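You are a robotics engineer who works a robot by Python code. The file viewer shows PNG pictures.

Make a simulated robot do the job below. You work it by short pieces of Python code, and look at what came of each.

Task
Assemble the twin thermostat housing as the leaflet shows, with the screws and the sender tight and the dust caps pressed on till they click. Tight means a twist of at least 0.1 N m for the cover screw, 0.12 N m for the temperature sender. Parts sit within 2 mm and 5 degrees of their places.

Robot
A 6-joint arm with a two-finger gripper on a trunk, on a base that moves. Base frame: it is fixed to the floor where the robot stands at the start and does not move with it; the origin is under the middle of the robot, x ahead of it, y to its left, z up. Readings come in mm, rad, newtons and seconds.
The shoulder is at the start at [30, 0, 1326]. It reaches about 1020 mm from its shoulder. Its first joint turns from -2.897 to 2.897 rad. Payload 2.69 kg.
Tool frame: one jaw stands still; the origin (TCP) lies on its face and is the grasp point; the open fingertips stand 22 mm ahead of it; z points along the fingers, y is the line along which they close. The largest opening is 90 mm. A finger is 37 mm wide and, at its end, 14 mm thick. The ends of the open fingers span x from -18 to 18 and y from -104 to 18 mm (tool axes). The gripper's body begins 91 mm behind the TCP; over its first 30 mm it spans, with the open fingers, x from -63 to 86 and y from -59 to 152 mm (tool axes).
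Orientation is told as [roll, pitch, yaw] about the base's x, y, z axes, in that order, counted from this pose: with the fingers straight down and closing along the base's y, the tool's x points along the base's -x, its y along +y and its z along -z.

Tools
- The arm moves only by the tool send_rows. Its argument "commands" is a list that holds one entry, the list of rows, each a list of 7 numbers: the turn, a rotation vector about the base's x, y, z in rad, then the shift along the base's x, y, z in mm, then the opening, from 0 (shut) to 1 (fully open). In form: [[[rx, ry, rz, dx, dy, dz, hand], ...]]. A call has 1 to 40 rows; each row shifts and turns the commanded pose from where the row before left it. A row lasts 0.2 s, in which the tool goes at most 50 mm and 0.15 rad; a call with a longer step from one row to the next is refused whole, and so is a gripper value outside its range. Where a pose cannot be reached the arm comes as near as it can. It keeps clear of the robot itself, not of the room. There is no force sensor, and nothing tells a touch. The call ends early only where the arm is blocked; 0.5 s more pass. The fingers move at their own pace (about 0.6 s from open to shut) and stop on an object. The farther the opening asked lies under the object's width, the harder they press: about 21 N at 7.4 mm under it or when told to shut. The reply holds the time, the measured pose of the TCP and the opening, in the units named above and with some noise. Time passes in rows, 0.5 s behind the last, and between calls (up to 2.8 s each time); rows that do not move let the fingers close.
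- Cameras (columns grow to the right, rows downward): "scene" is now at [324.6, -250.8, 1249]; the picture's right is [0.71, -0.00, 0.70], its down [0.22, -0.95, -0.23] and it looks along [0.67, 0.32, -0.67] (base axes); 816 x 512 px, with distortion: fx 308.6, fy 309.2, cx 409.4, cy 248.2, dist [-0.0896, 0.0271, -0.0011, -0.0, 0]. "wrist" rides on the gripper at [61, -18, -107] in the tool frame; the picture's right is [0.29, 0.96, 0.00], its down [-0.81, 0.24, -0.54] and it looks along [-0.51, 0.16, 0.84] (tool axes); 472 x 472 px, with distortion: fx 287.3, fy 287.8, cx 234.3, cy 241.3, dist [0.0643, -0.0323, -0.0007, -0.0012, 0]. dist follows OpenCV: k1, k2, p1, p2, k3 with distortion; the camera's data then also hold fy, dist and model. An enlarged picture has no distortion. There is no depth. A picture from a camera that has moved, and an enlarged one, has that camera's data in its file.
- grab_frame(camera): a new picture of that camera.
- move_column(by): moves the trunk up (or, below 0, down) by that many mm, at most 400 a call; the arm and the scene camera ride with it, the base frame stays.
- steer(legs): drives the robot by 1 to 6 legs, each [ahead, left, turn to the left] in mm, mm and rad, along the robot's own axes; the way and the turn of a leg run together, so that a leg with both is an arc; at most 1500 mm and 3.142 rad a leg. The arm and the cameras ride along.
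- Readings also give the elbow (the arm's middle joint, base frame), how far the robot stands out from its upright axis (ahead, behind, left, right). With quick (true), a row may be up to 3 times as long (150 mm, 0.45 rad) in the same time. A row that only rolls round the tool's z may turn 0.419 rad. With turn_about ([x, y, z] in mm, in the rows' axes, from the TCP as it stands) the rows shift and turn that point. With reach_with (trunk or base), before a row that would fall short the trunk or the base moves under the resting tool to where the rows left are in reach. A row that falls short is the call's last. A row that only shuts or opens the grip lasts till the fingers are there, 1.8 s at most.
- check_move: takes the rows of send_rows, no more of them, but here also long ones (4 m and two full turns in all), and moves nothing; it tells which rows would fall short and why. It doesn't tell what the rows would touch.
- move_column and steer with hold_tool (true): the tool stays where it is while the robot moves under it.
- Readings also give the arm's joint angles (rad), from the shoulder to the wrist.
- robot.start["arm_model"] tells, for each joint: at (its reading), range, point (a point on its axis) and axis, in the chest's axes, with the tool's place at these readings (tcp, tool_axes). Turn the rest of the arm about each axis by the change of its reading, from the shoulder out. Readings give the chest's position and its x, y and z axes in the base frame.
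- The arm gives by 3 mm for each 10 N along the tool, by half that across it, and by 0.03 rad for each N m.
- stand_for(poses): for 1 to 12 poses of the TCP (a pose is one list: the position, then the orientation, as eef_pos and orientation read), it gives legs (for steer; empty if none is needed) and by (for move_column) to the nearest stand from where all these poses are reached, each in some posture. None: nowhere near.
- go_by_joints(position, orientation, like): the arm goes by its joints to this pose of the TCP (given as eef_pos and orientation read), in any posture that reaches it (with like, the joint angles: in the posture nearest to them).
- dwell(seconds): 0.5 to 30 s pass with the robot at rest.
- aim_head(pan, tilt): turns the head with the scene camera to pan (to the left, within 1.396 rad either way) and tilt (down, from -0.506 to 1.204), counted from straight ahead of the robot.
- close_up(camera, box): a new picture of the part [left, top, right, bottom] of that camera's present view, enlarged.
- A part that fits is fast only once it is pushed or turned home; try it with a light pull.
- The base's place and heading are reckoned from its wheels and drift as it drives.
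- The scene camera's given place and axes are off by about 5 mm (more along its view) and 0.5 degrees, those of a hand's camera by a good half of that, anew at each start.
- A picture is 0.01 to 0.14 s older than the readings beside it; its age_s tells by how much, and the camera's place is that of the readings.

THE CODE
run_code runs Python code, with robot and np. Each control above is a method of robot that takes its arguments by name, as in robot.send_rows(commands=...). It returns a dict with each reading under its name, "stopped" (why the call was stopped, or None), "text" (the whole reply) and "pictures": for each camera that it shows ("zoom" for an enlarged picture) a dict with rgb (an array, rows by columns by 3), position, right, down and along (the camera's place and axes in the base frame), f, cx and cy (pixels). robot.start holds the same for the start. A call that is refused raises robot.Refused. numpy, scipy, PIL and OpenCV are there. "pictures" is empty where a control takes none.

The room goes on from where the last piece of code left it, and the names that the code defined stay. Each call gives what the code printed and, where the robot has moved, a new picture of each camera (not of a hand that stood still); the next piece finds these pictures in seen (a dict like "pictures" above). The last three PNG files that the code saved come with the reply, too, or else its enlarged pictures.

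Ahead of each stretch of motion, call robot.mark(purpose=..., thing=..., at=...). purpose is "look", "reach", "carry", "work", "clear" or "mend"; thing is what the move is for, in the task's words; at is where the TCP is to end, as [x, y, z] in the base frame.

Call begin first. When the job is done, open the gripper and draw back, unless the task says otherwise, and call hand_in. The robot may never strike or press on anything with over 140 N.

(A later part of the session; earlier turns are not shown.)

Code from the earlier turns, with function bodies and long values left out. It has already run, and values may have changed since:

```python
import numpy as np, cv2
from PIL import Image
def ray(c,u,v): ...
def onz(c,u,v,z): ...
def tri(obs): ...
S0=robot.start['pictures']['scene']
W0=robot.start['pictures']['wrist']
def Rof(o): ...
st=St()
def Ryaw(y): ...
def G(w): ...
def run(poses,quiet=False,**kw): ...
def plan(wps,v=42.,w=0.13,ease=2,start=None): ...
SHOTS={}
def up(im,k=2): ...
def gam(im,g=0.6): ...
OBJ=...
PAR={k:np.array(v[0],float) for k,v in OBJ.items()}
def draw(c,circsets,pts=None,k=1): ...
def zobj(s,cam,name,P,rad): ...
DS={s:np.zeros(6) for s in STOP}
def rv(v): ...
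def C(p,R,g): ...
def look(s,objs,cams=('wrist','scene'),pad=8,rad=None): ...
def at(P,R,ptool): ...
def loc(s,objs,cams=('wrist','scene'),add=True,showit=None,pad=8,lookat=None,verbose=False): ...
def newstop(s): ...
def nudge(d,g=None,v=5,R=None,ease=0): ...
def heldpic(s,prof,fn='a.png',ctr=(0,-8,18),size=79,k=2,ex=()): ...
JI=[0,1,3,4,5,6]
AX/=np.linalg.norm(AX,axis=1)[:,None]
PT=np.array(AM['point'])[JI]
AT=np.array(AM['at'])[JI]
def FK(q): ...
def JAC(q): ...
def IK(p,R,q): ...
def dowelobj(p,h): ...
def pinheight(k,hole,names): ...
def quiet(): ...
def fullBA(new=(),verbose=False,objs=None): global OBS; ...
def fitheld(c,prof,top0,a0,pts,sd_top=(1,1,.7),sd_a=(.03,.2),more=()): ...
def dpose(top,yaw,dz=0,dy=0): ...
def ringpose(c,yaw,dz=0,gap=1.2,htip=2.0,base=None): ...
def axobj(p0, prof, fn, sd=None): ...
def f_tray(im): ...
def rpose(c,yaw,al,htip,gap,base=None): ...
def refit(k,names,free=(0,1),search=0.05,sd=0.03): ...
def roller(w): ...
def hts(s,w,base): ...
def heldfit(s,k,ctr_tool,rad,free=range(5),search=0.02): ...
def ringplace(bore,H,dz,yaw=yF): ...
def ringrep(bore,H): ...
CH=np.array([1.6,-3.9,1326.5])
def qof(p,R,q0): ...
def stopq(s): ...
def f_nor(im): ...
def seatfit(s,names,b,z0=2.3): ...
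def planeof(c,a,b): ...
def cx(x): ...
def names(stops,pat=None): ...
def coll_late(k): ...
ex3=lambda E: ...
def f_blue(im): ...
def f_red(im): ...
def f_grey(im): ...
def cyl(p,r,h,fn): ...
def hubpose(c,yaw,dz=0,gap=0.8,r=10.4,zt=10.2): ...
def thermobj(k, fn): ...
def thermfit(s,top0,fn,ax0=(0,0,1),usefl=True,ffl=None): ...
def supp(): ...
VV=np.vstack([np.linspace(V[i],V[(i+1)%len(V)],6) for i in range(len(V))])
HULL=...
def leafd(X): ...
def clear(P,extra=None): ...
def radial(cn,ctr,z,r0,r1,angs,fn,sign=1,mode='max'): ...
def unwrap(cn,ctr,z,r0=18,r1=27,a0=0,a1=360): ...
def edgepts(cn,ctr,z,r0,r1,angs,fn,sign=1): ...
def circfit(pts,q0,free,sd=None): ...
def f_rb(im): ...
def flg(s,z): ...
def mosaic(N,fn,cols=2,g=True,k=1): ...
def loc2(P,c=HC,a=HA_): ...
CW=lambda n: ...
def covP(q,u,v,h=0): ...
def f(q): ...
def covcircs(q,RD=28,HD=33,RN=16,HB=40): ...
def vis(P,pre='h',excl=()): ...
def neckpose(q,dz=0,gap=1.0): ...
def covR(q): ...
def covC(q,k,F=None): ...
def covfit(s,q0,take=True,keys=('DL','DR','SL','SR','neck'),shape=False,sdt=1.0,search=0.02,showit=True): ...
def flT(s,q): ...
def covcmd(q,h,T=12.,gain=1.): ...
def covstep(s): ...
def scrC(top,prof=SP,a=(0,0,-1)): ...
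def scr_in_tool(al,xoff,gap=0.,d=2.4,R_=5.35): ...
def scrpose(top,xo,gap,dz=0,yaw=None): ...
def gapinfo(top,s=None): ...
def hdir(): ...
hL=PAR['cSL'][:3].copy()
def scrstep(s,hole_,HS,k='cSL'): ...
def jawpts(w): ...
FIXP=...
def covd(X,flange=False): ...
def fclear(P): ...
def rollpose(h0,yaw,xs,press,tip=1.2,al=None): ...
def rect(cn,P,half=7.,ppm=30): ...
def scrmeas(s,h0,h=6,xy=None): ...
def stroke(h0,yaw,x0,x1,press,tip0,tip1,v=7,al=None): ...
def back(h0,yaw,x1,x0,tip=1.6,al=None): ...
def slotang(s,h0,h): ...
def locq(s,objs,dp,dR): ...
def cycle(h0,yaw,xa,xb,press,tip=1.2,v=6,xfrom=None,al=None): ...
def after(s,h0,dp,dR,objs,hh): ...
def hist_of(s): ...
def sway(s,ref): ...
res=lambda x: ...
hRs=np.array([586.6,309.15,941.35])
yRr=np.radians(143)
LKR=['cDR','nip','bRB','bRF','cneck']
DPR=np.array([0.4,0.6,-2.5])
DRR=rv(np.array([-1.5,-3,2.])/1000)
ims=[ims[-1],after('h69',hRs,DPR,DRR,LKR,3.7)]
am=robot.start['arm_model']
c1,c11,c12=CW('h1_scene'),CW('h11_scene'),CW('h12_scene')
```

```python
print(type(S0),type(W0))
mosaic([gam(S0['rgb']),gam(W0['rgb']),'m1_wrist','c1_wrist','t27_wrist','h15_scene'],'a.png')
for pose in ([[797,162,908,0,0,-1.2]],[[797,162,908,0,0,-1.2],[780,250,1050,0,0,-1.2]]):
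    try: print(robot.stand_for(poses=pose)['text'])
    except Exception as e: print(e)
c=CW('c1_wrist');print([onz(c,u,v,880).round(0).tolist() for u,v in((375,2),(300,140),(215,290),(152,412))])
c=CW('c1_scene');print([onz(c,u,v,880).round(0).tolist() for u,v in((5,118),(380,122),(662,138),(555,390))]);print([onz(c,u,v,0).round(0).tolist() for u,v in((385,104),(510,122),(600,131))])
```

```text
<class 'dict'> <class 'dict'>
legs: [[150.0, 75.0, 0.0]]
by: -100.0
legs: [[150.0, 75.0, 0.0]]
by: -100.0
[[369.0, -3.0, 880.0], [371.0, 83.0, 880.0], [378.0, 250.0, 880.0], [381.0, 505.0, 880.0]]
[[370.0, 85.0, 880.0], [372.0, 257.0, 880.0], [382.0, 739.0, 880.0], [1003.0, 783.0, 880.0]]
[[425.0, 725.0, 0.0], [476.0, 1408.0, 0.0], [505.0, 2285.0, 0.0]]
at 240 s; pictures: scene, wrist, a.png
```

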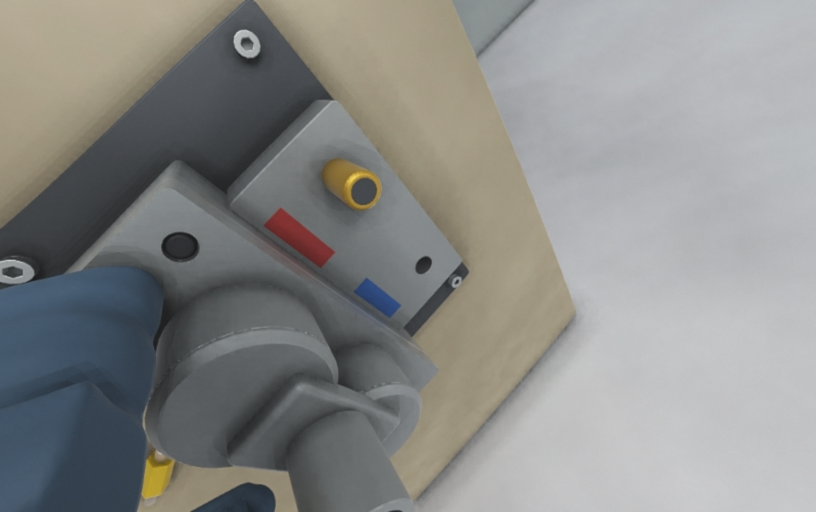

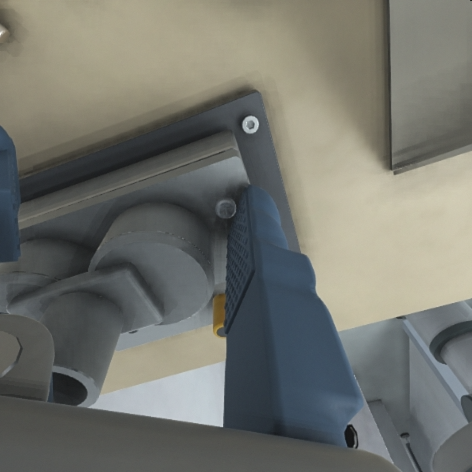

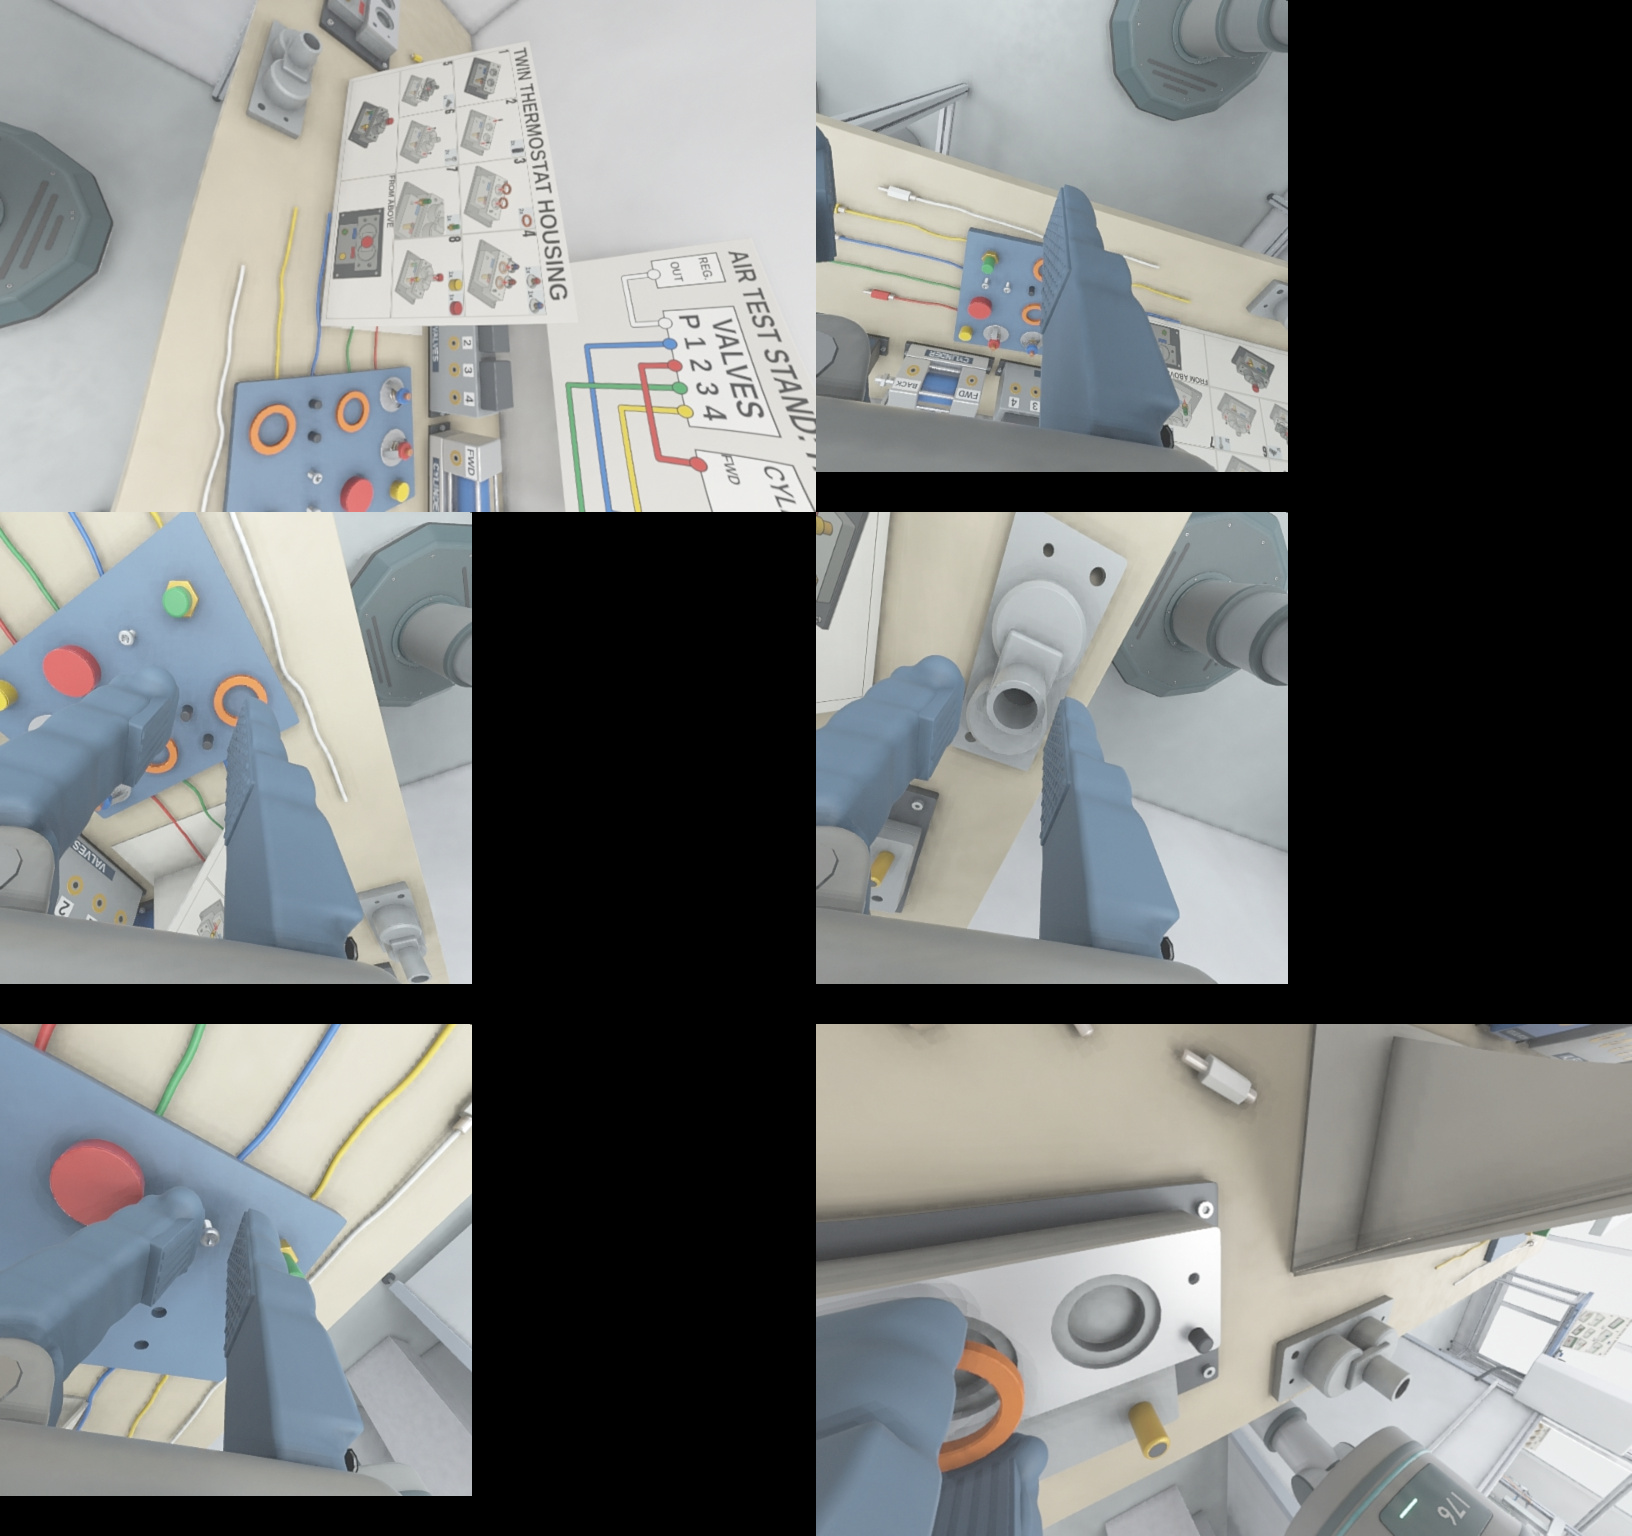

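```python
RNG=np.array(am['range'])[JI]
def pts(q):
    R=np.eye(3);t=np.zeros(3);out=[]
    for a,p,d in zip(AX,PT,q-AT):
        out.append(R@p+t);r=rv(a*d);t=t+R@(p-r@p);R=R@r
    return np.array(out)
def ikb(p,R,q0,B): return IK(np.array(p)-CH-B,R,q0)
def armclear(q,B):
    X=pts(q)+CH+B;S=np.vstack([np.linspace(X[2],X[4],25),np.linspace(X[1],X[2],10)])
    a=(531+0.54*(S[:,2]-884)-S[:,0])/np.hypot(1,.54)
    # distance to the leaflet sheet
    u=np.clip(((S[:,0]-531)*0.54+(S[:,2]-884))/(1+.54**2),0,265);Y=np.clip(S[:,1],-228,200)
    return np.linalg.norm(S-np.c_[531+.54*u,Y,884+u],axis=1).min()
def Rh(psi,pitch=0.):
    z=np.array([np.cos(psi),np.sin(psi),0]);x=np.array([0,0,1.]);return np.c_[x,np.cross(z,x),z]
DT=np.array([-150.,-18,11.5])
qn=np.array(st.last['joint angles'])[JI]
for B in([160,0,0],[160,60,0],[160,0,-100],[190,0,0],[160,0,80]):
    B=np.array(B,float);print('B',B)
    p,R=at([796,162,899],Ryaw(np.radians(-69)),[0,-18,11.5]);q=ikb(p,R,[-0.25,1.0,1.3,0,0.7,1.4],B);print(' pick',q,int(armclear(q,B)))
    for nm,h0 in(('R',hRs),('L',hL)):
        for ps in(60,30,0,-30,-60):
            p,R=at(h0+[0,0,0.5],Rh(np.radians(ps)),DT);best=None
            for s5 in(1.8,-1.8):
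                for s7 in(-2,0,2):
                    try: q=ikb(p,R,[-1.1,0.7,2.0,s5,1.3,s7],B)
                    except Exception: continue
                    q[3]=(q[3]+np.pi)%(2*np.pi)-np.pi;q[5]=(q[5]+np.pi)%(2*np.pi)-np.pi
                    if np.linalg.norm(FK(q)[0]+CH+B-p)<.1 and 0<q[4]<3.1 and 0<q[2]<3.1: best=q
            print('  ',nm,ps,best,'ok' if best is not None and ((best>RNG[:,0])&(best<RNG[:,1])).all() else 'LIMIT',clear([(p,R,0)]),int(armclear(best,B)) if best is not None else None)
```

```text
B [160.   0.   0.]
 pick [-0.27  1.22  1.29  0.    0.63  1.47] 104
   R 60 [-0.29  1.15  2.33  2.36  1.81 -0.23] ok [-39] 145
   R 30 [-0.73  1.19  2.43 -2.91  2.03  0.11] LIMIT [15] 231
   R 0 [-1.1   1.13  2.27 -2.02  1.68  0.23] ok [70] 284
   R -30 [-1.18  1.14  1.93 -1.44  1.58 -0.08] ok [78] 330
   R -60 [-1.11  1.24  1.51 -1.02  1.78 -0.34] ok [94] 358
   L 60 [-0.71  1.12  2.2   2.8   1.74 -0.06] ok [22] 166
   L 30 [-1.08  1.12  2.19 -2.58  1.71  0.09] ok [98] 274
   L 0 [-1.29  1.14  1.92 -1.85  1.54 -0.08] ok [155] 372
   L -30 [-1.31  1.25  1.47 -1.33  1.67 -0.41] ok [219] 448
   L -60 [-1.23  1.48  0.86 -1.04  2.05 -0.67] LIMIT [232] 423
B [160.  60.   0.]
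 pick [-0.17  1.2   1.35  0.    0.59  1.38] 107
   R 60 [-0.09  1.16  2.36  2.15  1.78 -0.3 ] ok [-39] 145
   R 30 [-0.53  1.23  2.5  -3.14  2.16  0.  ] LIMIT [15] 232
   R 0 [-1.01  1.16  2.39 -2.1   1.78  0.35] ok [70] 284
   R -30 [-1.13  1.12  2.08 -1.49  1.56  0.06] ok [78] 330
   R -60 [-1.06  1.18  1.7  -1.05  1.7  -0.22] ok [94] 360
   L 60 [-0.57  1.14  2.29  2.65  1.82 -0.13] ok [22] 166
   L 30 [-0.99  1.14  2.31 -2.66  1.85  0.15] ok [98] 274
   L 0 [-1.25  1.12  2.08 -1.89  1.59  0.06] ok [155] 372
   L -30 [-1.28  1.19  1.69 -1.35  1.63 -0.26] ok [219] 450
   L -60 [-1.2   1.35  1.2  -0.99  1.93 -0.49] ok [232] 454
B [ 160.    0. -100.]
 pick [-0.27  1.03  1.39  0.    0.73  1.47] 95
   R 60 [-0.29  0.85  2.48  2.37  1.7  -0.12] ok [-39] 145
   R 30 [-0.73  0.87  2.59 -2.92  1.88  0.07] LIMIT [15] 231
   R 0 [-1.1   0.84  2.41 -2.04  1.62  0.1 ] ok [70] 284
   R -30 [-1.18  0.89  2.05 -1.44  1.6  -0.2 ] ok [78] 330
   R -60 [-1.11  1.02  1.63 -1.04  1.83 -0.42] ok [94] 354
   L 60 [-0.71  0.84  2.34  2.81  1.61 -0.01] ok [22] 166
   L 30 [-1.08  0.84  2.32 -2.59  1.59  0.02] ok [98] 274
   L 0 [-1.29  0.89  2.04 -1.85  1.51 -0.2 ] ok [155] 372
   L -30 [-1.31  1.03  1.6  -1.34  1.69 -0.49] ok [219] 443
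   L -60 [-1.23  1.26  1.03 -1.05  2.07 -0.71] LIMIT [232] 413
B [190.   0.   0.]
 pick [-0.28  1.17  1.42  0.    0.55  1.48] 111
   R 60 [-0.32  1.17  2.39  2.37  1.88 -0.29] ok [-39] 145
   R 30 [-0.82  1.21  2.47 -2.8   2.09  0.18] LIMIT [15] 231
   R 0 [-1.19  1.14  2.3  -1.94  1.68  0.27] ok [70] 284
   R -30 [-1.25  1.13  1.96 -1.37  1.58 -0.05] ok [78] 330
   R -60 [-1.16  1.22  1.55 -0.97  1.78 -0.3 ] ok [94] 358
   L 60 [-0.77  1.13  2.26  2.86  1.81 -0.06] ok [22] 166
   L 30 [-1.16  1.12  2.22 -2.5   1.73  0.12] ok [98] 274
   L 0 [-1.35  1.13  1.94 -1.79  1.55 -0.07] ok [155] 372
   L -30 [-1.36  1.24  1.5  -1.28  1.69 -0.38] ok [219] 447
   L -60 [-1.27  1.45  0.92 -0.98  2.06 -0.61] LIMIT [232] 417
B [160.   0.  80.]
 pick [-0.27  1.4   1.16  0.    0.59  1.47] 108
   R 60 [-0.29  1.36  2.17  2.35  1.85 -0.27] ok [-39] 145
   R 30 [-0.73  1.4   2.26 -2.9   2.08  0.12] LIMIT [15] 231
   R 0 [-1.11  1.34  2.11 -2.02  1.71  0.28] ok [70] 284
   R -30 [-1.18  1.33  1.78 -1.44  1.57 -0.03] ok [78] 330
   R -60 [-1.11  1.42  1.35 -1.01  1.77 -0.31] ok [94] 359
   L 60 [-0.71  1.33  2.05  2.8   1.8  -0.08] ok [22] 166
   L 30 [-1.08  1.33  2.04 -2.57  1.76  0.12] ok [98] 274
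   L 0 [-1.29  1.33  1.77 -1.85  1.56 -0.03] ok [155] 372
   L -30 [-1.31  1.43  1.32 -1.33  1.67 -0.38] ok [219] 449
   L -60 [-1.23  1.72  0.56 -1.06  2.08 -0.72] LIMIT [232] 414
at 240 s; pictures: none, as the robot has not moved
```

```python
def Ruse(psi,be):
    z=np.array([np.cos(be)*np.cos(psi),np.cos(be)*np.sin(psi),-np.sin(be)]);x=np.array([np.sin(be)*np.cos(psi),np.sin(be)*np.sin(psi),np.cos(be)]);return np.c_[x,np.cross(z,x),z]
def Rpick(u,be,al):
    """u: unit vector handle->tip; the driver then lies along (-cos be,0,sin be) in the tool"""
    y=np.cross([0,0,1.],u);y/=np.linalg.norm(y);dn=np.cross(y,u);y2=y*np.cos(al)-dn*np.sin(al);dn2=dn*np.cos(al)+y*np.sin(al)
    x=-u*np.cos(be)+dn2*np.sin(be);z=u*np.sin(be)+dn2*np.cos(be);return np.c_[x,y2,z]
uD=np.array([0.35,-0.932,-0.09]);uD/=np.linalg.norm(uD);GD=np.array([796,162,898.])
def solve(p,R,B,seed=None):
    for q0 in ([seed] if seed is not None else [])+[[-1.1,0.9,2.0,s5,1.2,s7] for s5 in(-1.8,-0.6,1.8) for s7 in(0,-2,2)]:
        try: q=ikb(p,R,q0,B)
        except Exception: continue
        for i in(0,3,5): q[i]=(q[i]+np.pi)%(2*np.pi)-np.pi
        if np.linalg.norm(FK(q)[0]+CH+B-p)<.1 and 0<q[4]<3.1 and 0<q[2]<3.1 and abs(q[0])<2 and abs(q[1])<2.5: return q
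for be in(25,35):
  be=np.radians(be);Gt=np.array([6,-18,11.5]);DT=Gt+150*np.array([-np.cos(be),0,np.sin(be)])
  for B in([160,60,0],[130,60,0]):
    B=np.array(B,float);print('B',B,np.degrees(be).round())
    R=Rpick(uD,be,np.radians(8));p,R=at(GD,R,Gt);q=solve(p,R,B,[-0.25,1.0,1.3,-.7,0.7,2]);print(' pick',q,int(armclear(q,B)),clear([(p,R,0)]),'low',(p+FIXP@R.T)[:,2].min().round(1),(p+jawpts(45)@R.T)[:,2].min().round(1),(p+HULL[:-12]@R.T)[:,2].min().round(1),np.linalg.det(R).round(2),R[:,1])
    for nm,h0 in(('R',hRs),('L',hL)):
        s=''
        for ps in(60,45,30,0,-30,-60,-75,-90):
            p,R=at(h0+[0,0,0.5],Ruse(np.radians(ps),be),DT);q=solve(p,R,B)
            s+=f'| {ps}: '+('none' if q is None else f"{q[3]:.1f} {q[4]:.1f} {q[5]:.1f} {'' if ((q>RNG[:,0])&(q<RNG[:,1])).all() else 'LIM'} c{clear([(p,R,0)])[0]} ")
        print('  ',nm,s)
```

```text
B [160.  60.   0.] 25.0
 pick [-0.3   1.16  1.51 -0.85  0.45  2.32] 65 [-20] low 884.6 881.8 946.2 1.0 [0.93 0.34 0.14]
   R | 60: 2.3 1.3 -0.1  c-22 | 45: 2.7 1.4 -0.1 LIM c15 | 30: -3.1 1.5 0.0 LIM c54 | 0: -2.3 1.3 0.2  c73 | -30: -1.5 1.1 -0.1  c81 | -60: -1.0 1.3 -0.3  c99 | -75: -0.8 1.5 -0.3  c96 | -90: -0.6 1.6 -0.3  c88 
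   L | 60: 2.7 1.2 -0.0  c52 | 45: 3.1 1.3 0.0 LIM c82 | 30: -2.7 1.2 0.1  c109 | 0: -1.9 1.1 -0.1  c185 | -30: -1.2 1.2 -0.4  c219 | -60: -0.8 1.6 -0.5  c232 | -75: -0.6 1.7 -0.5  c242 | -90: -0.5 1.9 -0.4  c234 
B [130.  60.   0.] 25.0
 pick [-0.28  1.21  1.39 -0.75  0.5   2.19] 61 [-20] low 884.6 881.8 946.2 1.0 [0.93 0.34 0.14]
   R | 60: 2.3 1.2 -0.1  c-22 | 45: 2.7 1.3 -0.1  c15 | 30: 3.1 1.4 -0.0 LIM c54 | 0: -2.3 1.2 0.1  c73 | -30: -1.6 1.1 -0.1  c81 | -60: -1.0 1.3 -0.3  c99 | -75: -0.8 1.5 -0.4  c96 | -90: -0.6 1.6 -0.4  c88 
   L | 60: 2.6 1.2 -0.0  c52 | 45: 3.1 1.2 -0.0 LIM c82 | 30: -2.8 1.2 0.0  c109 | 0: -2.0 1.1 -0.1  c185 | -30: -1.3 1.2 -0.4  c219 | -60: -0.8 1.6 -0.5  c232 | -75: -0.7 1.8 -0.5  c242 | -90: -0.5 2.0 -0.5  c234 
B [160.  60.   0.] 35.0
 pick [-0.36  1.2   1.48 -1.06  0.61  2.56] 71 [-12] low 883.5 880.3 927.5 1.0 [0.93 0.34 0.14]
   R | 60: 2.3 1.0 -0.1  c-10 | 45: 2.7 1.1 -0.1 LIM c28 | 30: 3.1 1.2 0.0 LIM c62 | 0: -2.3 1.0 0.1  c73 | -30: -1.5 1.0 -0.2  c80 | -60: -0.9 1.2 -0.4  c97 | -75: -0.7 1.3 -0.4  c94 | -90: -0.6 1.4 -0.4  c86 
   L | 60: 2.7 0.9 0.0  c61 | 45: 3.1 1.0 0.0 LIM c88 | 30: -2.7 0.9 -0.0  c116 | 0: -1.9 0.9 -0.2  c184 | -30: -1.2 1.1 -0.5  c218 | -60: -0.7 1.4 -0.5  c231 | -75: -0.6 1.6 -0.5  c240 | -90: -0.4 1.7 -0.4  c233 
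B [130.  60.   0.] 35.0
 pick [-0.35  1.24  1.36 -0.98  0.64  2.44] 67 [-12] low 883.5 880.3 927.5 1.0 [0.93 0.34 0.14]
   R | 60: 2.3 1.0 0.0  c-10 | 45: 2.7 1.0 -0.0  c28 | 30: 3.1 1.1 -0.0 LIM c62 | 0: -2.4 1.0 0.0  c73 | -30: -1.5 1.0 -0.2  c80 | -60: -1.0 1.2 -0.4  c97 | -75: -0.7 1.3 -0.4  c94 | -90: -0.6 1.5 -0.4  c86 
   L | 60: 2.6 0.9 0.1  c61 | 45: 3.1 0.9 0.0 LIM c88 | 30: -2.8 0.9 -0.0  c116 | 0: -1.9 0.9 -0.2  c184 | -30: -1.2 1.1 -0.5  c218 | -60: -0.8 1.4 -0.6  c231 | -75: -0.6 1.6 -0.5  c240 | -90: -0.5 1.8 -0.5  c233
at 240 s; pictures: none, as the robot has not moved
```

```python
def sheetd(S):
    u=np.clip(((S[:,0]-531)*0.54+(S[:,2]-884))/(1+.54**2),0,265);Y=np.clip(S[:,1],-228,200)
    d=np.linalg.norm(S-np.c_[533+.54*u,Y,884+u],axis=1)
    M=np.c_[(531+0.54*(S[:,2]-884)-S[:,0])/1.14,S[:,1]-116,(S[:,0]-722+0.18*(S[:,2]-884))/1.02,S[:,2]-1149]
    g=np.where((M>0).any(1),np.linalg.norm(np.maximum(M,0),axis=1),M.max(1));return np.minimum(d,g)
HULL2=np.vstack([np.c_[VV,np.full(len(VV),z)] for z in np.arange(-70,-201,-20)])
def clear2(P,extra=None):
    Hh=np.vstack([HULL2,FIXP,jawpts(50)]+([] if extra is None else [extra]));return [int(sheetd(p+Hh@R.T).min()) for p,R,g in P]
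for be,al in((0,0),(10,0),(15,0),(20,0),(20,-6),(25,-6)):
  be=np.radians(be);Gt=np.array([8*np.sin(be)*2,-18,11.5]);DT=Gt+155*np.array([-np.cos(be),0,np.sin(be)])
  for B in([160,30,0],):
    B=np.array(B,float)
    R=Rpick(uD,be,np.radians(al));p,R=at(GD-uD*5,R,Gt);q=solve(p,R,B,[-0.25,1.0,1.3,-.7,0.7,2]);print(np.degrees(be).round(),al,' pick',q,int(armclear(q,B)),clear2([(p,R,0)]),'low',(p+FIXP@R.T)[:,2].min().round(1),(p+jawpts(45)@R.T)[:,2].min().round(1),'xmax',(p+HULL2@R.T)[:,0].max().round())
    for nm,h0 in(('R',hRs),('L',hL)):
        ok=[]
        for ps in range(45,-110,-5):
            p,R=at(h0+[0,0,0.5],Ruse(np.radians(ps),be),DT);q=solve(p,R,B)
            if q is not None and q[3]<0 and ((q>RNG[:,0]+.06)&(q<RNG[:,1]-.06)).all() and q[2]>0.4 and clear2([(p,R,0)])[0]>25 and (p+HULL2@R.T)[:,1].max()<740 and (pts(q)+CH+B)[4,1]<690: ok.append(ps)
        print('    ',nm,ok[0],ok[-1],len(ok))
```

```text
0.0 0  pick [-0.19  1.22  1.31  0.15  0.63  1.28] 108 [39] low 884.3 889.3 xmax 948.0
     R 15 -80 20
     L 35 -55 19
10.0 0  pick [-0.26  1.21  1.34 -0.15  0.59  1.59] 100 [40] low 884.7 889.6 xmax 941.0
     R 15 -90 22
     L 35 -65 21
15.0 0  pick [-0.29  1.21  1.34 -0.3   0.6   1.75] 94 [40] low 883.6 888.5 xmax 938.0
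     R 10 -100 23
     L 35 -70 22
20.0 0  pick [-0.32  1.22  1.34 -0.45  0.62  1.9 ] 87 [40] low 883.0 887.8 xmax 936.0
     R 5 -105 23
     L 30 -75 22
20.0 -6  pick [-0.32  1.27  1.22 -0.37  0.78  1.79] 97 [42] low 879.7 891.3 xmax 945.0
     R 5 -105 23
     L 30 -75 22
25.0 -6  pick [-0.35  1.28  1.22 -0.49  0.81  1.9 ] 93 [42] low 879.4 890.8 xmax 943.0
     R 5 -105 23
     L 30 -80 23
at 240 s; pictures: none, as the robot has not moved
```

```python
st.dp=DPR.copy();st.dR=DRR.copy()
P0_=[C(*rollpose(hRs,yRr,1,-3,2.5),1.)]
W=[C(*rollpose(hRs,yRr,-3,-5,18),G(84)),C(*rollpose(hRs,np.radians(136),-4,-5,55),G(52)),([598,330,1072],Ryaw(np.radians(112)),G(52)),([612,385,1085],Ryaw(np.radians(62)),G(52))]
P=P0_+plan(W,start=P0_[0],w=0.14);print(len(P),clear2(P),fclear(P))
if min(clear2(P))>12 and min(min(x) for x in fclear(P))>4:
    robot.mark(purpose='clear',thing='cover screw',at=[float(x) for x in P[-1][0]])
    run(P)
    pre=dict(st.last);pcmd=st.p.copy();Rcmd=st.R.copy()
    robot.mark(purpose='reach',thing='screwdriver',at=[float(x) for x in st.p+[160,30,0]])
    r=robot.steer(legs=[[160,30,0]]);print(r['stopped'],r['text'])
```

```text
14 [31, 31, 37, 42, 47, 55, 61, 68, 76, 85, 94, 104, 113, 118] [(8.2, 10.6, 18), (11.6, 14.5, 27), (13.8, 16.6, 57), (34.3, 30.3, 85), (42.4, 43.0, 107), (39.9, 59.1, 123), (39.7, 69.0, 129), (39.8, 76.5, 135), (41.8, 83.0, 140), (44.1, 88.2, 146), (45.8, 91.0, 149), (46.5, 90.7, 146), (46.5, 88.3, 144), (46.6, 87.8, 144)]
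t 243.4 cmd [ 612.  385. 1085.] [0.0, 0.0, 1.082] meas [613.3, 386.0, 1086.1] [-0.001, -0.003, 1.077] err [1.3 1.  1.1] w 51.9 chest [5.6, 2.2, 1326.3] J [-0.585, 1.002, 0.0, 1.183, 0.0, 0.948, -0.492]
None time: 245.2
eef_pos: [775.2, 413.5, 1086.0]
orientation: [0.001, -0.003, 1.079]
width: 51.9
joint angles: [-0.583, 1.004, 0.0, 1.182, 0.002, 0.949, -0.497]
elbow: [495.4, 225.8, 1512.8]
trunk travel left (down, up): [-395.0, 145.0]
robot x, y, heading: [160.4, 30.4, -0.005]
stands out: [683.0, 270.0, 501.0, 270.0]
chest position: [166.0, 33.0, 1324.6]
chest axes: [[1.0, -0.0012, -0.004], [0.0012, 1.0, -0.0022], [0.004, 0.0022, 1.0]]
head pan, tilt: [-0.55, 0.55]
at 245 s; pictures: scene, wrist
```

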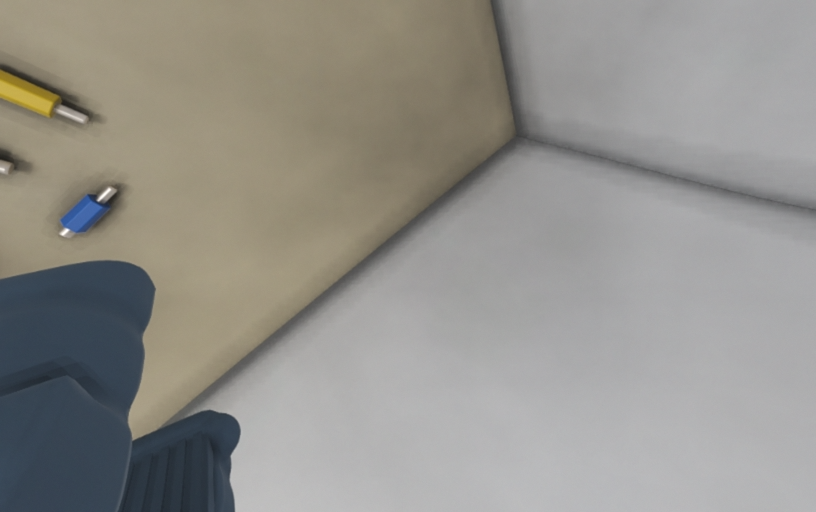

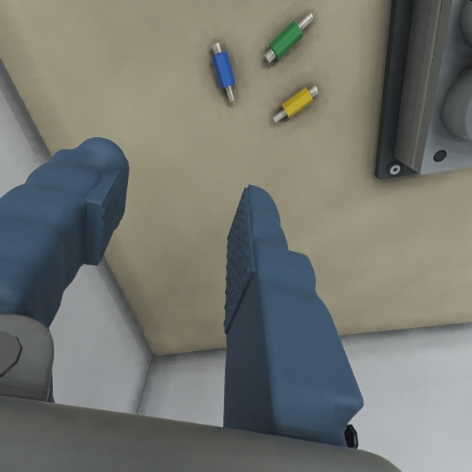

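```python
st.last=r;st.mp=np.array(r['eef_pos']);st.mR=Rof(r['orientation'])
b0=np.array(pre['robot x, y, heading']);b1=np.array(r['robot x, y, heading']);Q=rv(np.array([0,0,b1[2]-b0[2]]))
st.p=Q@(pcmd-[b0[0],b0[1],0])+[b1[0],b1[1],0];st.R=Q@Rcmd;BB=np.array([b1[0]-b0[0],b1[1]-b0[1],0]);print(st.p,st.mp-st.p,BB)
look('d1',['cDL','bLB'],pad=14);DS['d1']=np.zeros(6)
mosaic([draw(CW(n),[OBJ[k][1](PAR[k]) for k in('cDL','bLB')]) for n in('d1_wrist_cDL','d1_wrist_bLB')],'a.png')
c=CW('d1_scene');print([onz(c,u,v,880).round(0).tolist() for u,v in((165,423),(300,316),(420,218),(516,136),(492,5))])
c=CW('d1_wrist');print([onz(c,u,v,880).round(0).tolist() for u,v in((2,66),(48,158),(105,264),(152,353),(470,323))])
print([onz(c,u,v,887).round(0).tolist() for u,v in((223,70),(286,40),(297,103))])
```

```text
[ 775.58  412.99 1085.  ] [-0.38  0.51  1.  ] [163.2  28.6   0. ]
[[970.0, 205.0, 880.0], [979.0, 392.0, 880.0], [983.0, 577.0, 880.0], [981.0, 753.0, 880.0], [825.0, 758.0, 880.0]]
[[974.0, 318.0, 880.0], [978.0, 403.0, 880.0], [981.0, 550.0, 880.0], [983.0, 745.0, 880.0], [468.0, 765.0, 880.0]]
[[774.0, 357.0, 887.0], [715.0, 346.0, 887.0], [709.0, 397.0, 887.0]]
at 245 s; pictures: a.png
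```

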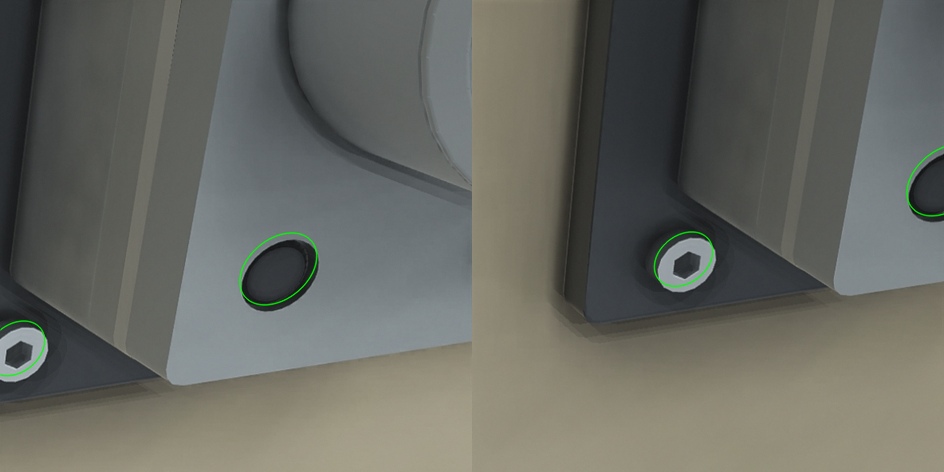

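```python
beD=np.radians(12);alD=np.radians(3);Gt=np.array([3.3,-19,11.5])
st.dp=np.array([0.5,-0.3,-1.8]);st.dR=rv(np.array([-1,1,4.])/1000)
R=Rpick(uD,beD,alD);p,R=at(GD-uD*5+[0,0,62],R,Gt)
W=[([785,345,1072],Ryaw(np.radians(0)),G(52)),([800,250,1035],Rpick(np.array([0.6,-0.8,0]),0.1,0),G(52)),C(p,R,G(52))]
P=plan(W,w=0.145);q=np.array(st.last['joint angles'])[JI];inf=[]
for pp,RR,g in P:
    q=ikb(pp,RR,q,BB);inf.append((int(armclear(q,BB)),round(q[4],1),int((pp+HULL2@RR.T)[:,0].max())))
print(len(P),clear2(P),inf,q)
if min(clear2(P))>25 and min(i[0] for i in inf)>85 and max(i[2] for i in inf)<950:
    robot.mark(purpose='reach',thing='screwdriver',at=[float(x) for x in P[-1][0]])
    run(P)
    look('d2',[])
    for cam in('wrist','scene'):
        zobj('d2',cam,'tip',[848.7,22.1,883.6],12);zobj('d2',cam,'han',GD,62);zobj('d2',cam,'shaft',[830,70,889],50)
    print(names(['d2']));mosaic([n for n in names(['d2'])],'a.png')
```

```text
19 [145, 139, 134, 129, 124, 119, 116, 114, 112, 103, 95, 87, 80, 75, 71, 71, 65, 54, 50] [(276, np.float64(1.0), 839), (274, np.float64(1.0), 839), (270, np.float64(0.9), 837), (266, np.float64(0.9), 845), (261, np.float64(0.9), 852), (255, np.float64(0.9), 858), (249, np.float64(0.9), 863), (243, np.float64(0.9), 866), (236, np.float64(0.9), 875), (230, np.float64(0.9), 886), (224, np.float64(0.9), 898), (218, np.float64(0.8), 910), (210, np.float64(0.8), 920), (201, np.float64(0.8), 927), (190, np.float64(0.8), 933), (174, np.float64(0.8), 937), (153, np.float64(0.7), 940), (141, np.float64(0.7), 941), (127, np.float64(0.6), 936)] [-0.27  1.06  1.47 -0.21  0.56  1.66]
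t 249.5 cmd [812.63 170.94 971.44] [0.051, -0.12, -1.218] meas [811.0, 171.4, 971.9] [0.046, -0.124, -1.219] err [-1.63  0.46  0.46] w 51.9 chest [166.2, 30.1, 1325.1] J [-0.271, 1.047, 0.0, 1.485, -0.227, 0.562, 1.677]
['d2_wrist_tip', 'd2_wrist_han', 'd2_wrist_shaft', 'd2_scene_tip', 'd2_scene_han', 'd2_scene_shaft']
at 249 s; pictures: scene, wrist, a.png
```

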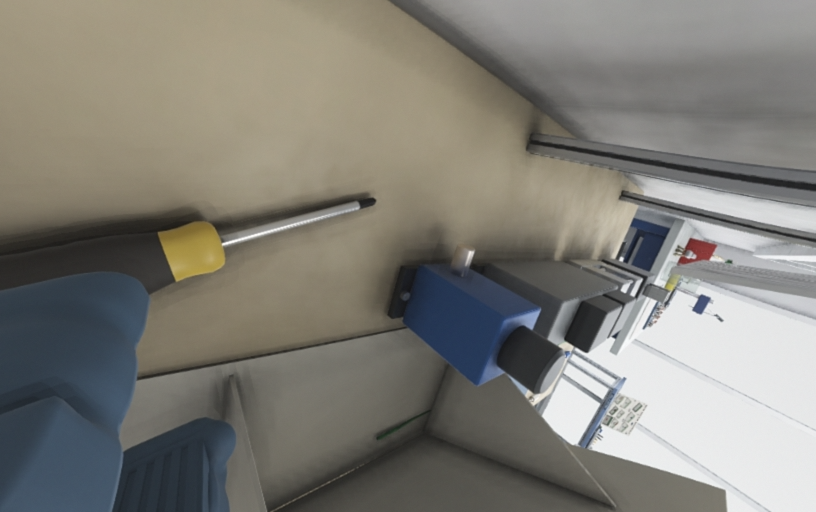

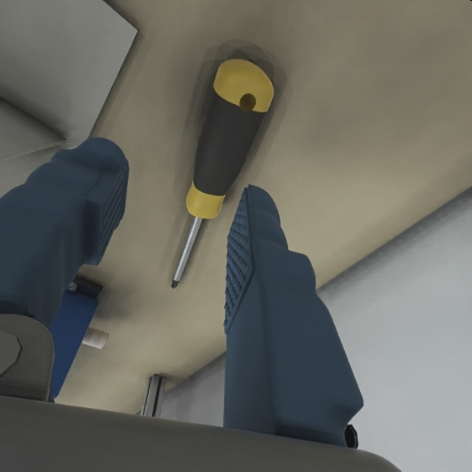

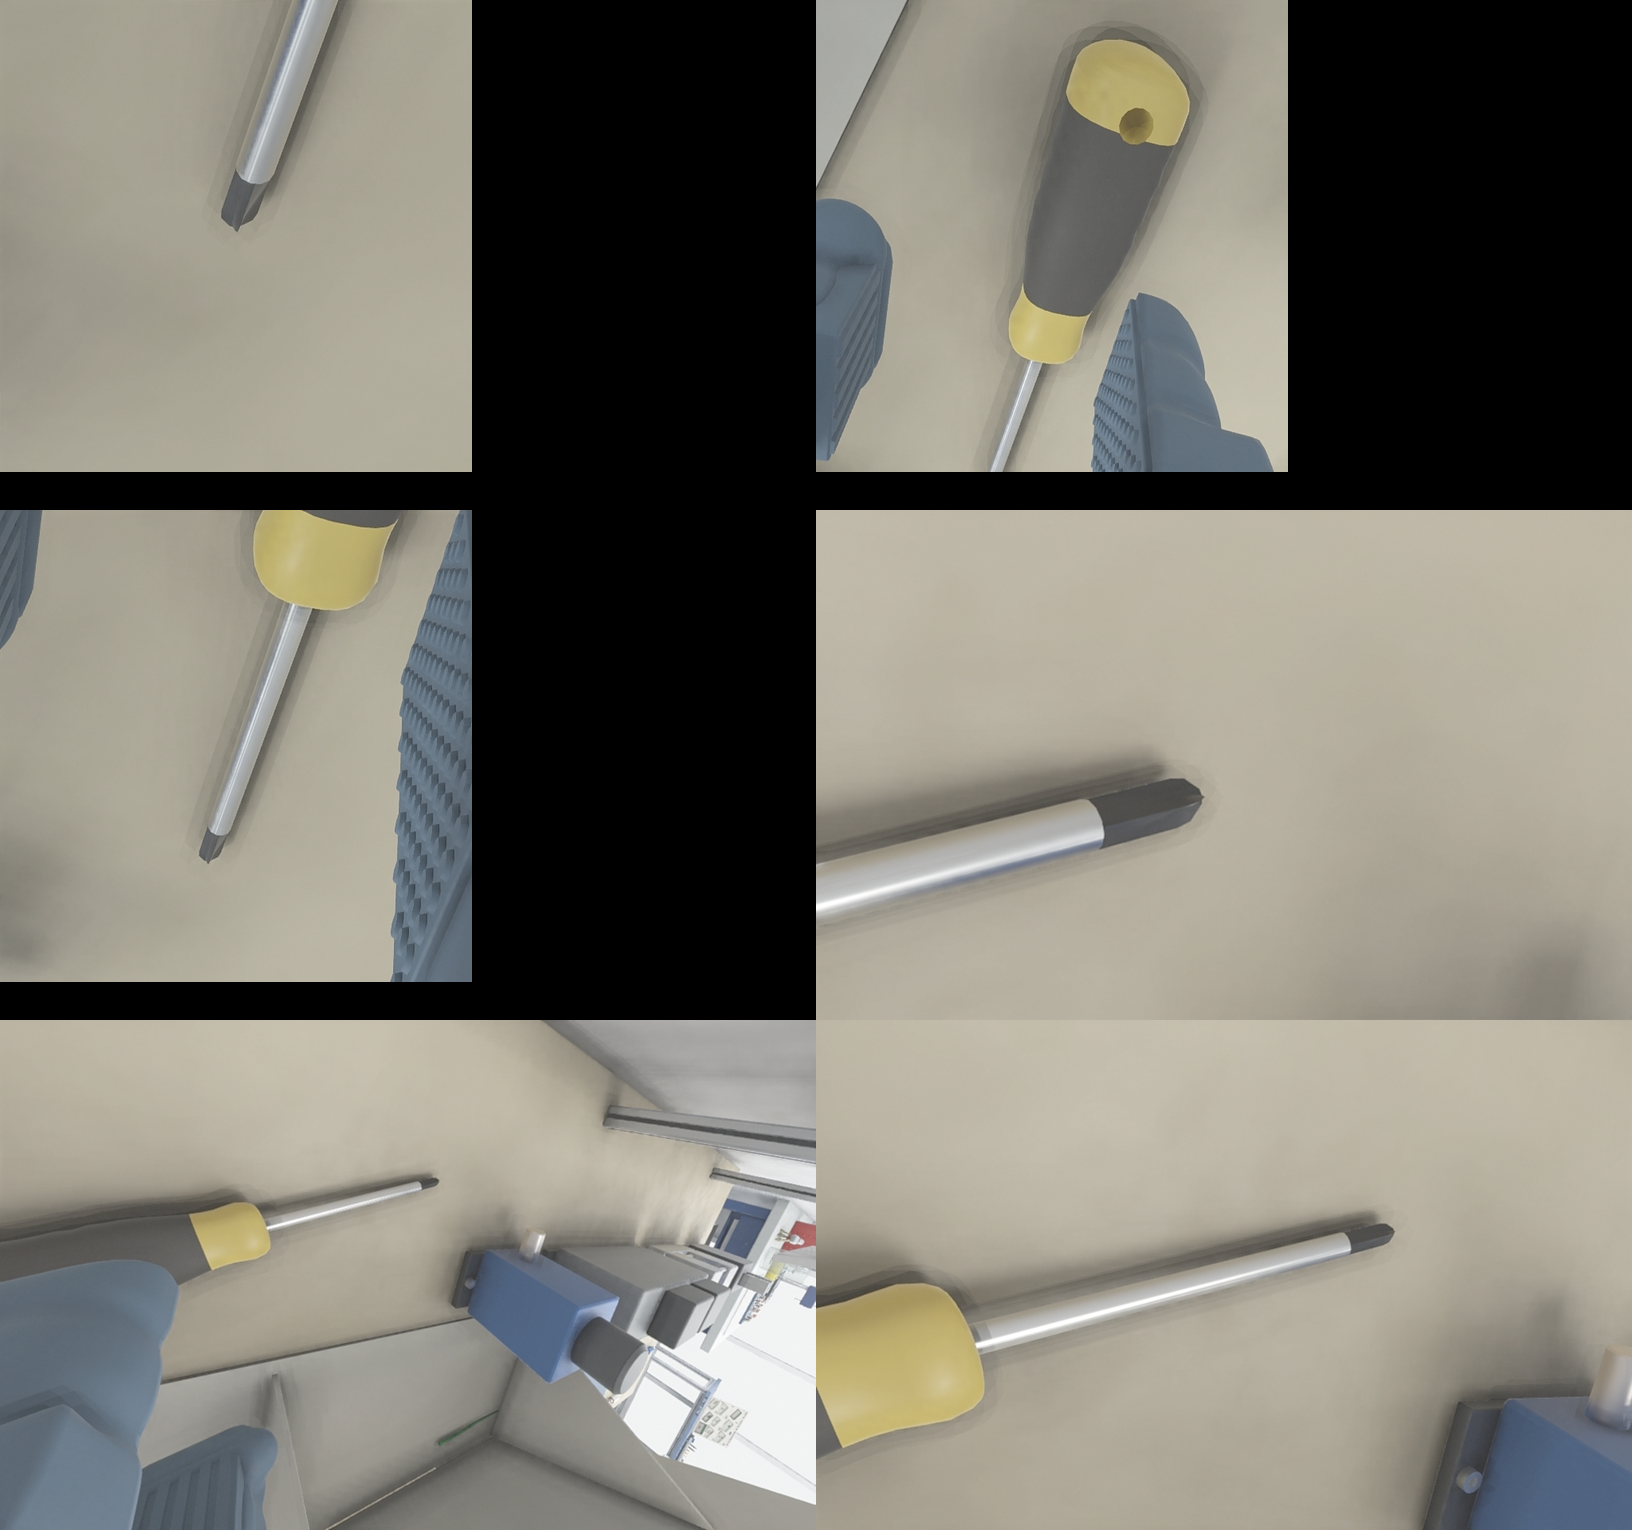

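```python
TD0,e=tri([(CW('d2_wrist_tip'),236,229),(CW('d2_scene_tip'),387,287)]);print(TD0,e)
def plane(cn,a,b):
    o,d1=ray(CW(cn),*a);_,d2=ray(CW(cn),*b);n=np.cross(d1,d2);return n/np.linalg.norm(n)
n1=plane('d2_wrist_shaft',(302,95),(220,319));n2=plane('d2_scene_shaft',(160,320),(535,223));uD=np.cross(n1,n2);uD/=np.linalg.norm(uD);uD*=np.sign(uD[0]);print(uD,np.degrees(np.arctan2(uD[1],uD[0])),np.degrees(np.arcsin(uD[2])))
def drvC(T,u,prof):
    e1=np.cross([0,0,1.],u) if abs(u[2])<.9 else np.cross([1.,0,0],u);e1/=np.linalg.norm(e1);e2=np.cross(u,e1);return [[(*(T-u*s),r,(e1,e2))] for s,r in prof]
DP_=[(0,1),(10,3),(100,3),(104,10),(112,13),(124,12),(140,15),(155,17),(170,18),(185,18),(200,17),(212,10)]
mosaic([draw(CW(n),drvC(TD0,uD,DP_),k=k) for n,k in(('d2_wrist_han',2),('d2_scene_han',1),('h1_scene_drv',1),('h11_wrist_drv',1))],'a.png')
zobj('d2','scene','tipz',TD0-uD*4,3);mosaic([up(gam(SHOTS['d2_wrist_tip']['rgb'])[150:260,190:300],7),up(gam(SHOTS['d2_scene_tip']['rgb'])[240:360,260:410],6)],'b.png')
```

```text
[846.99  24.68 885.91] [0.0, 0.0]
[ 0.3  -0.95 -0.06] -72.74499183516693 -3.705892204446281
at 249 s; pictures: a.png, b.png
```

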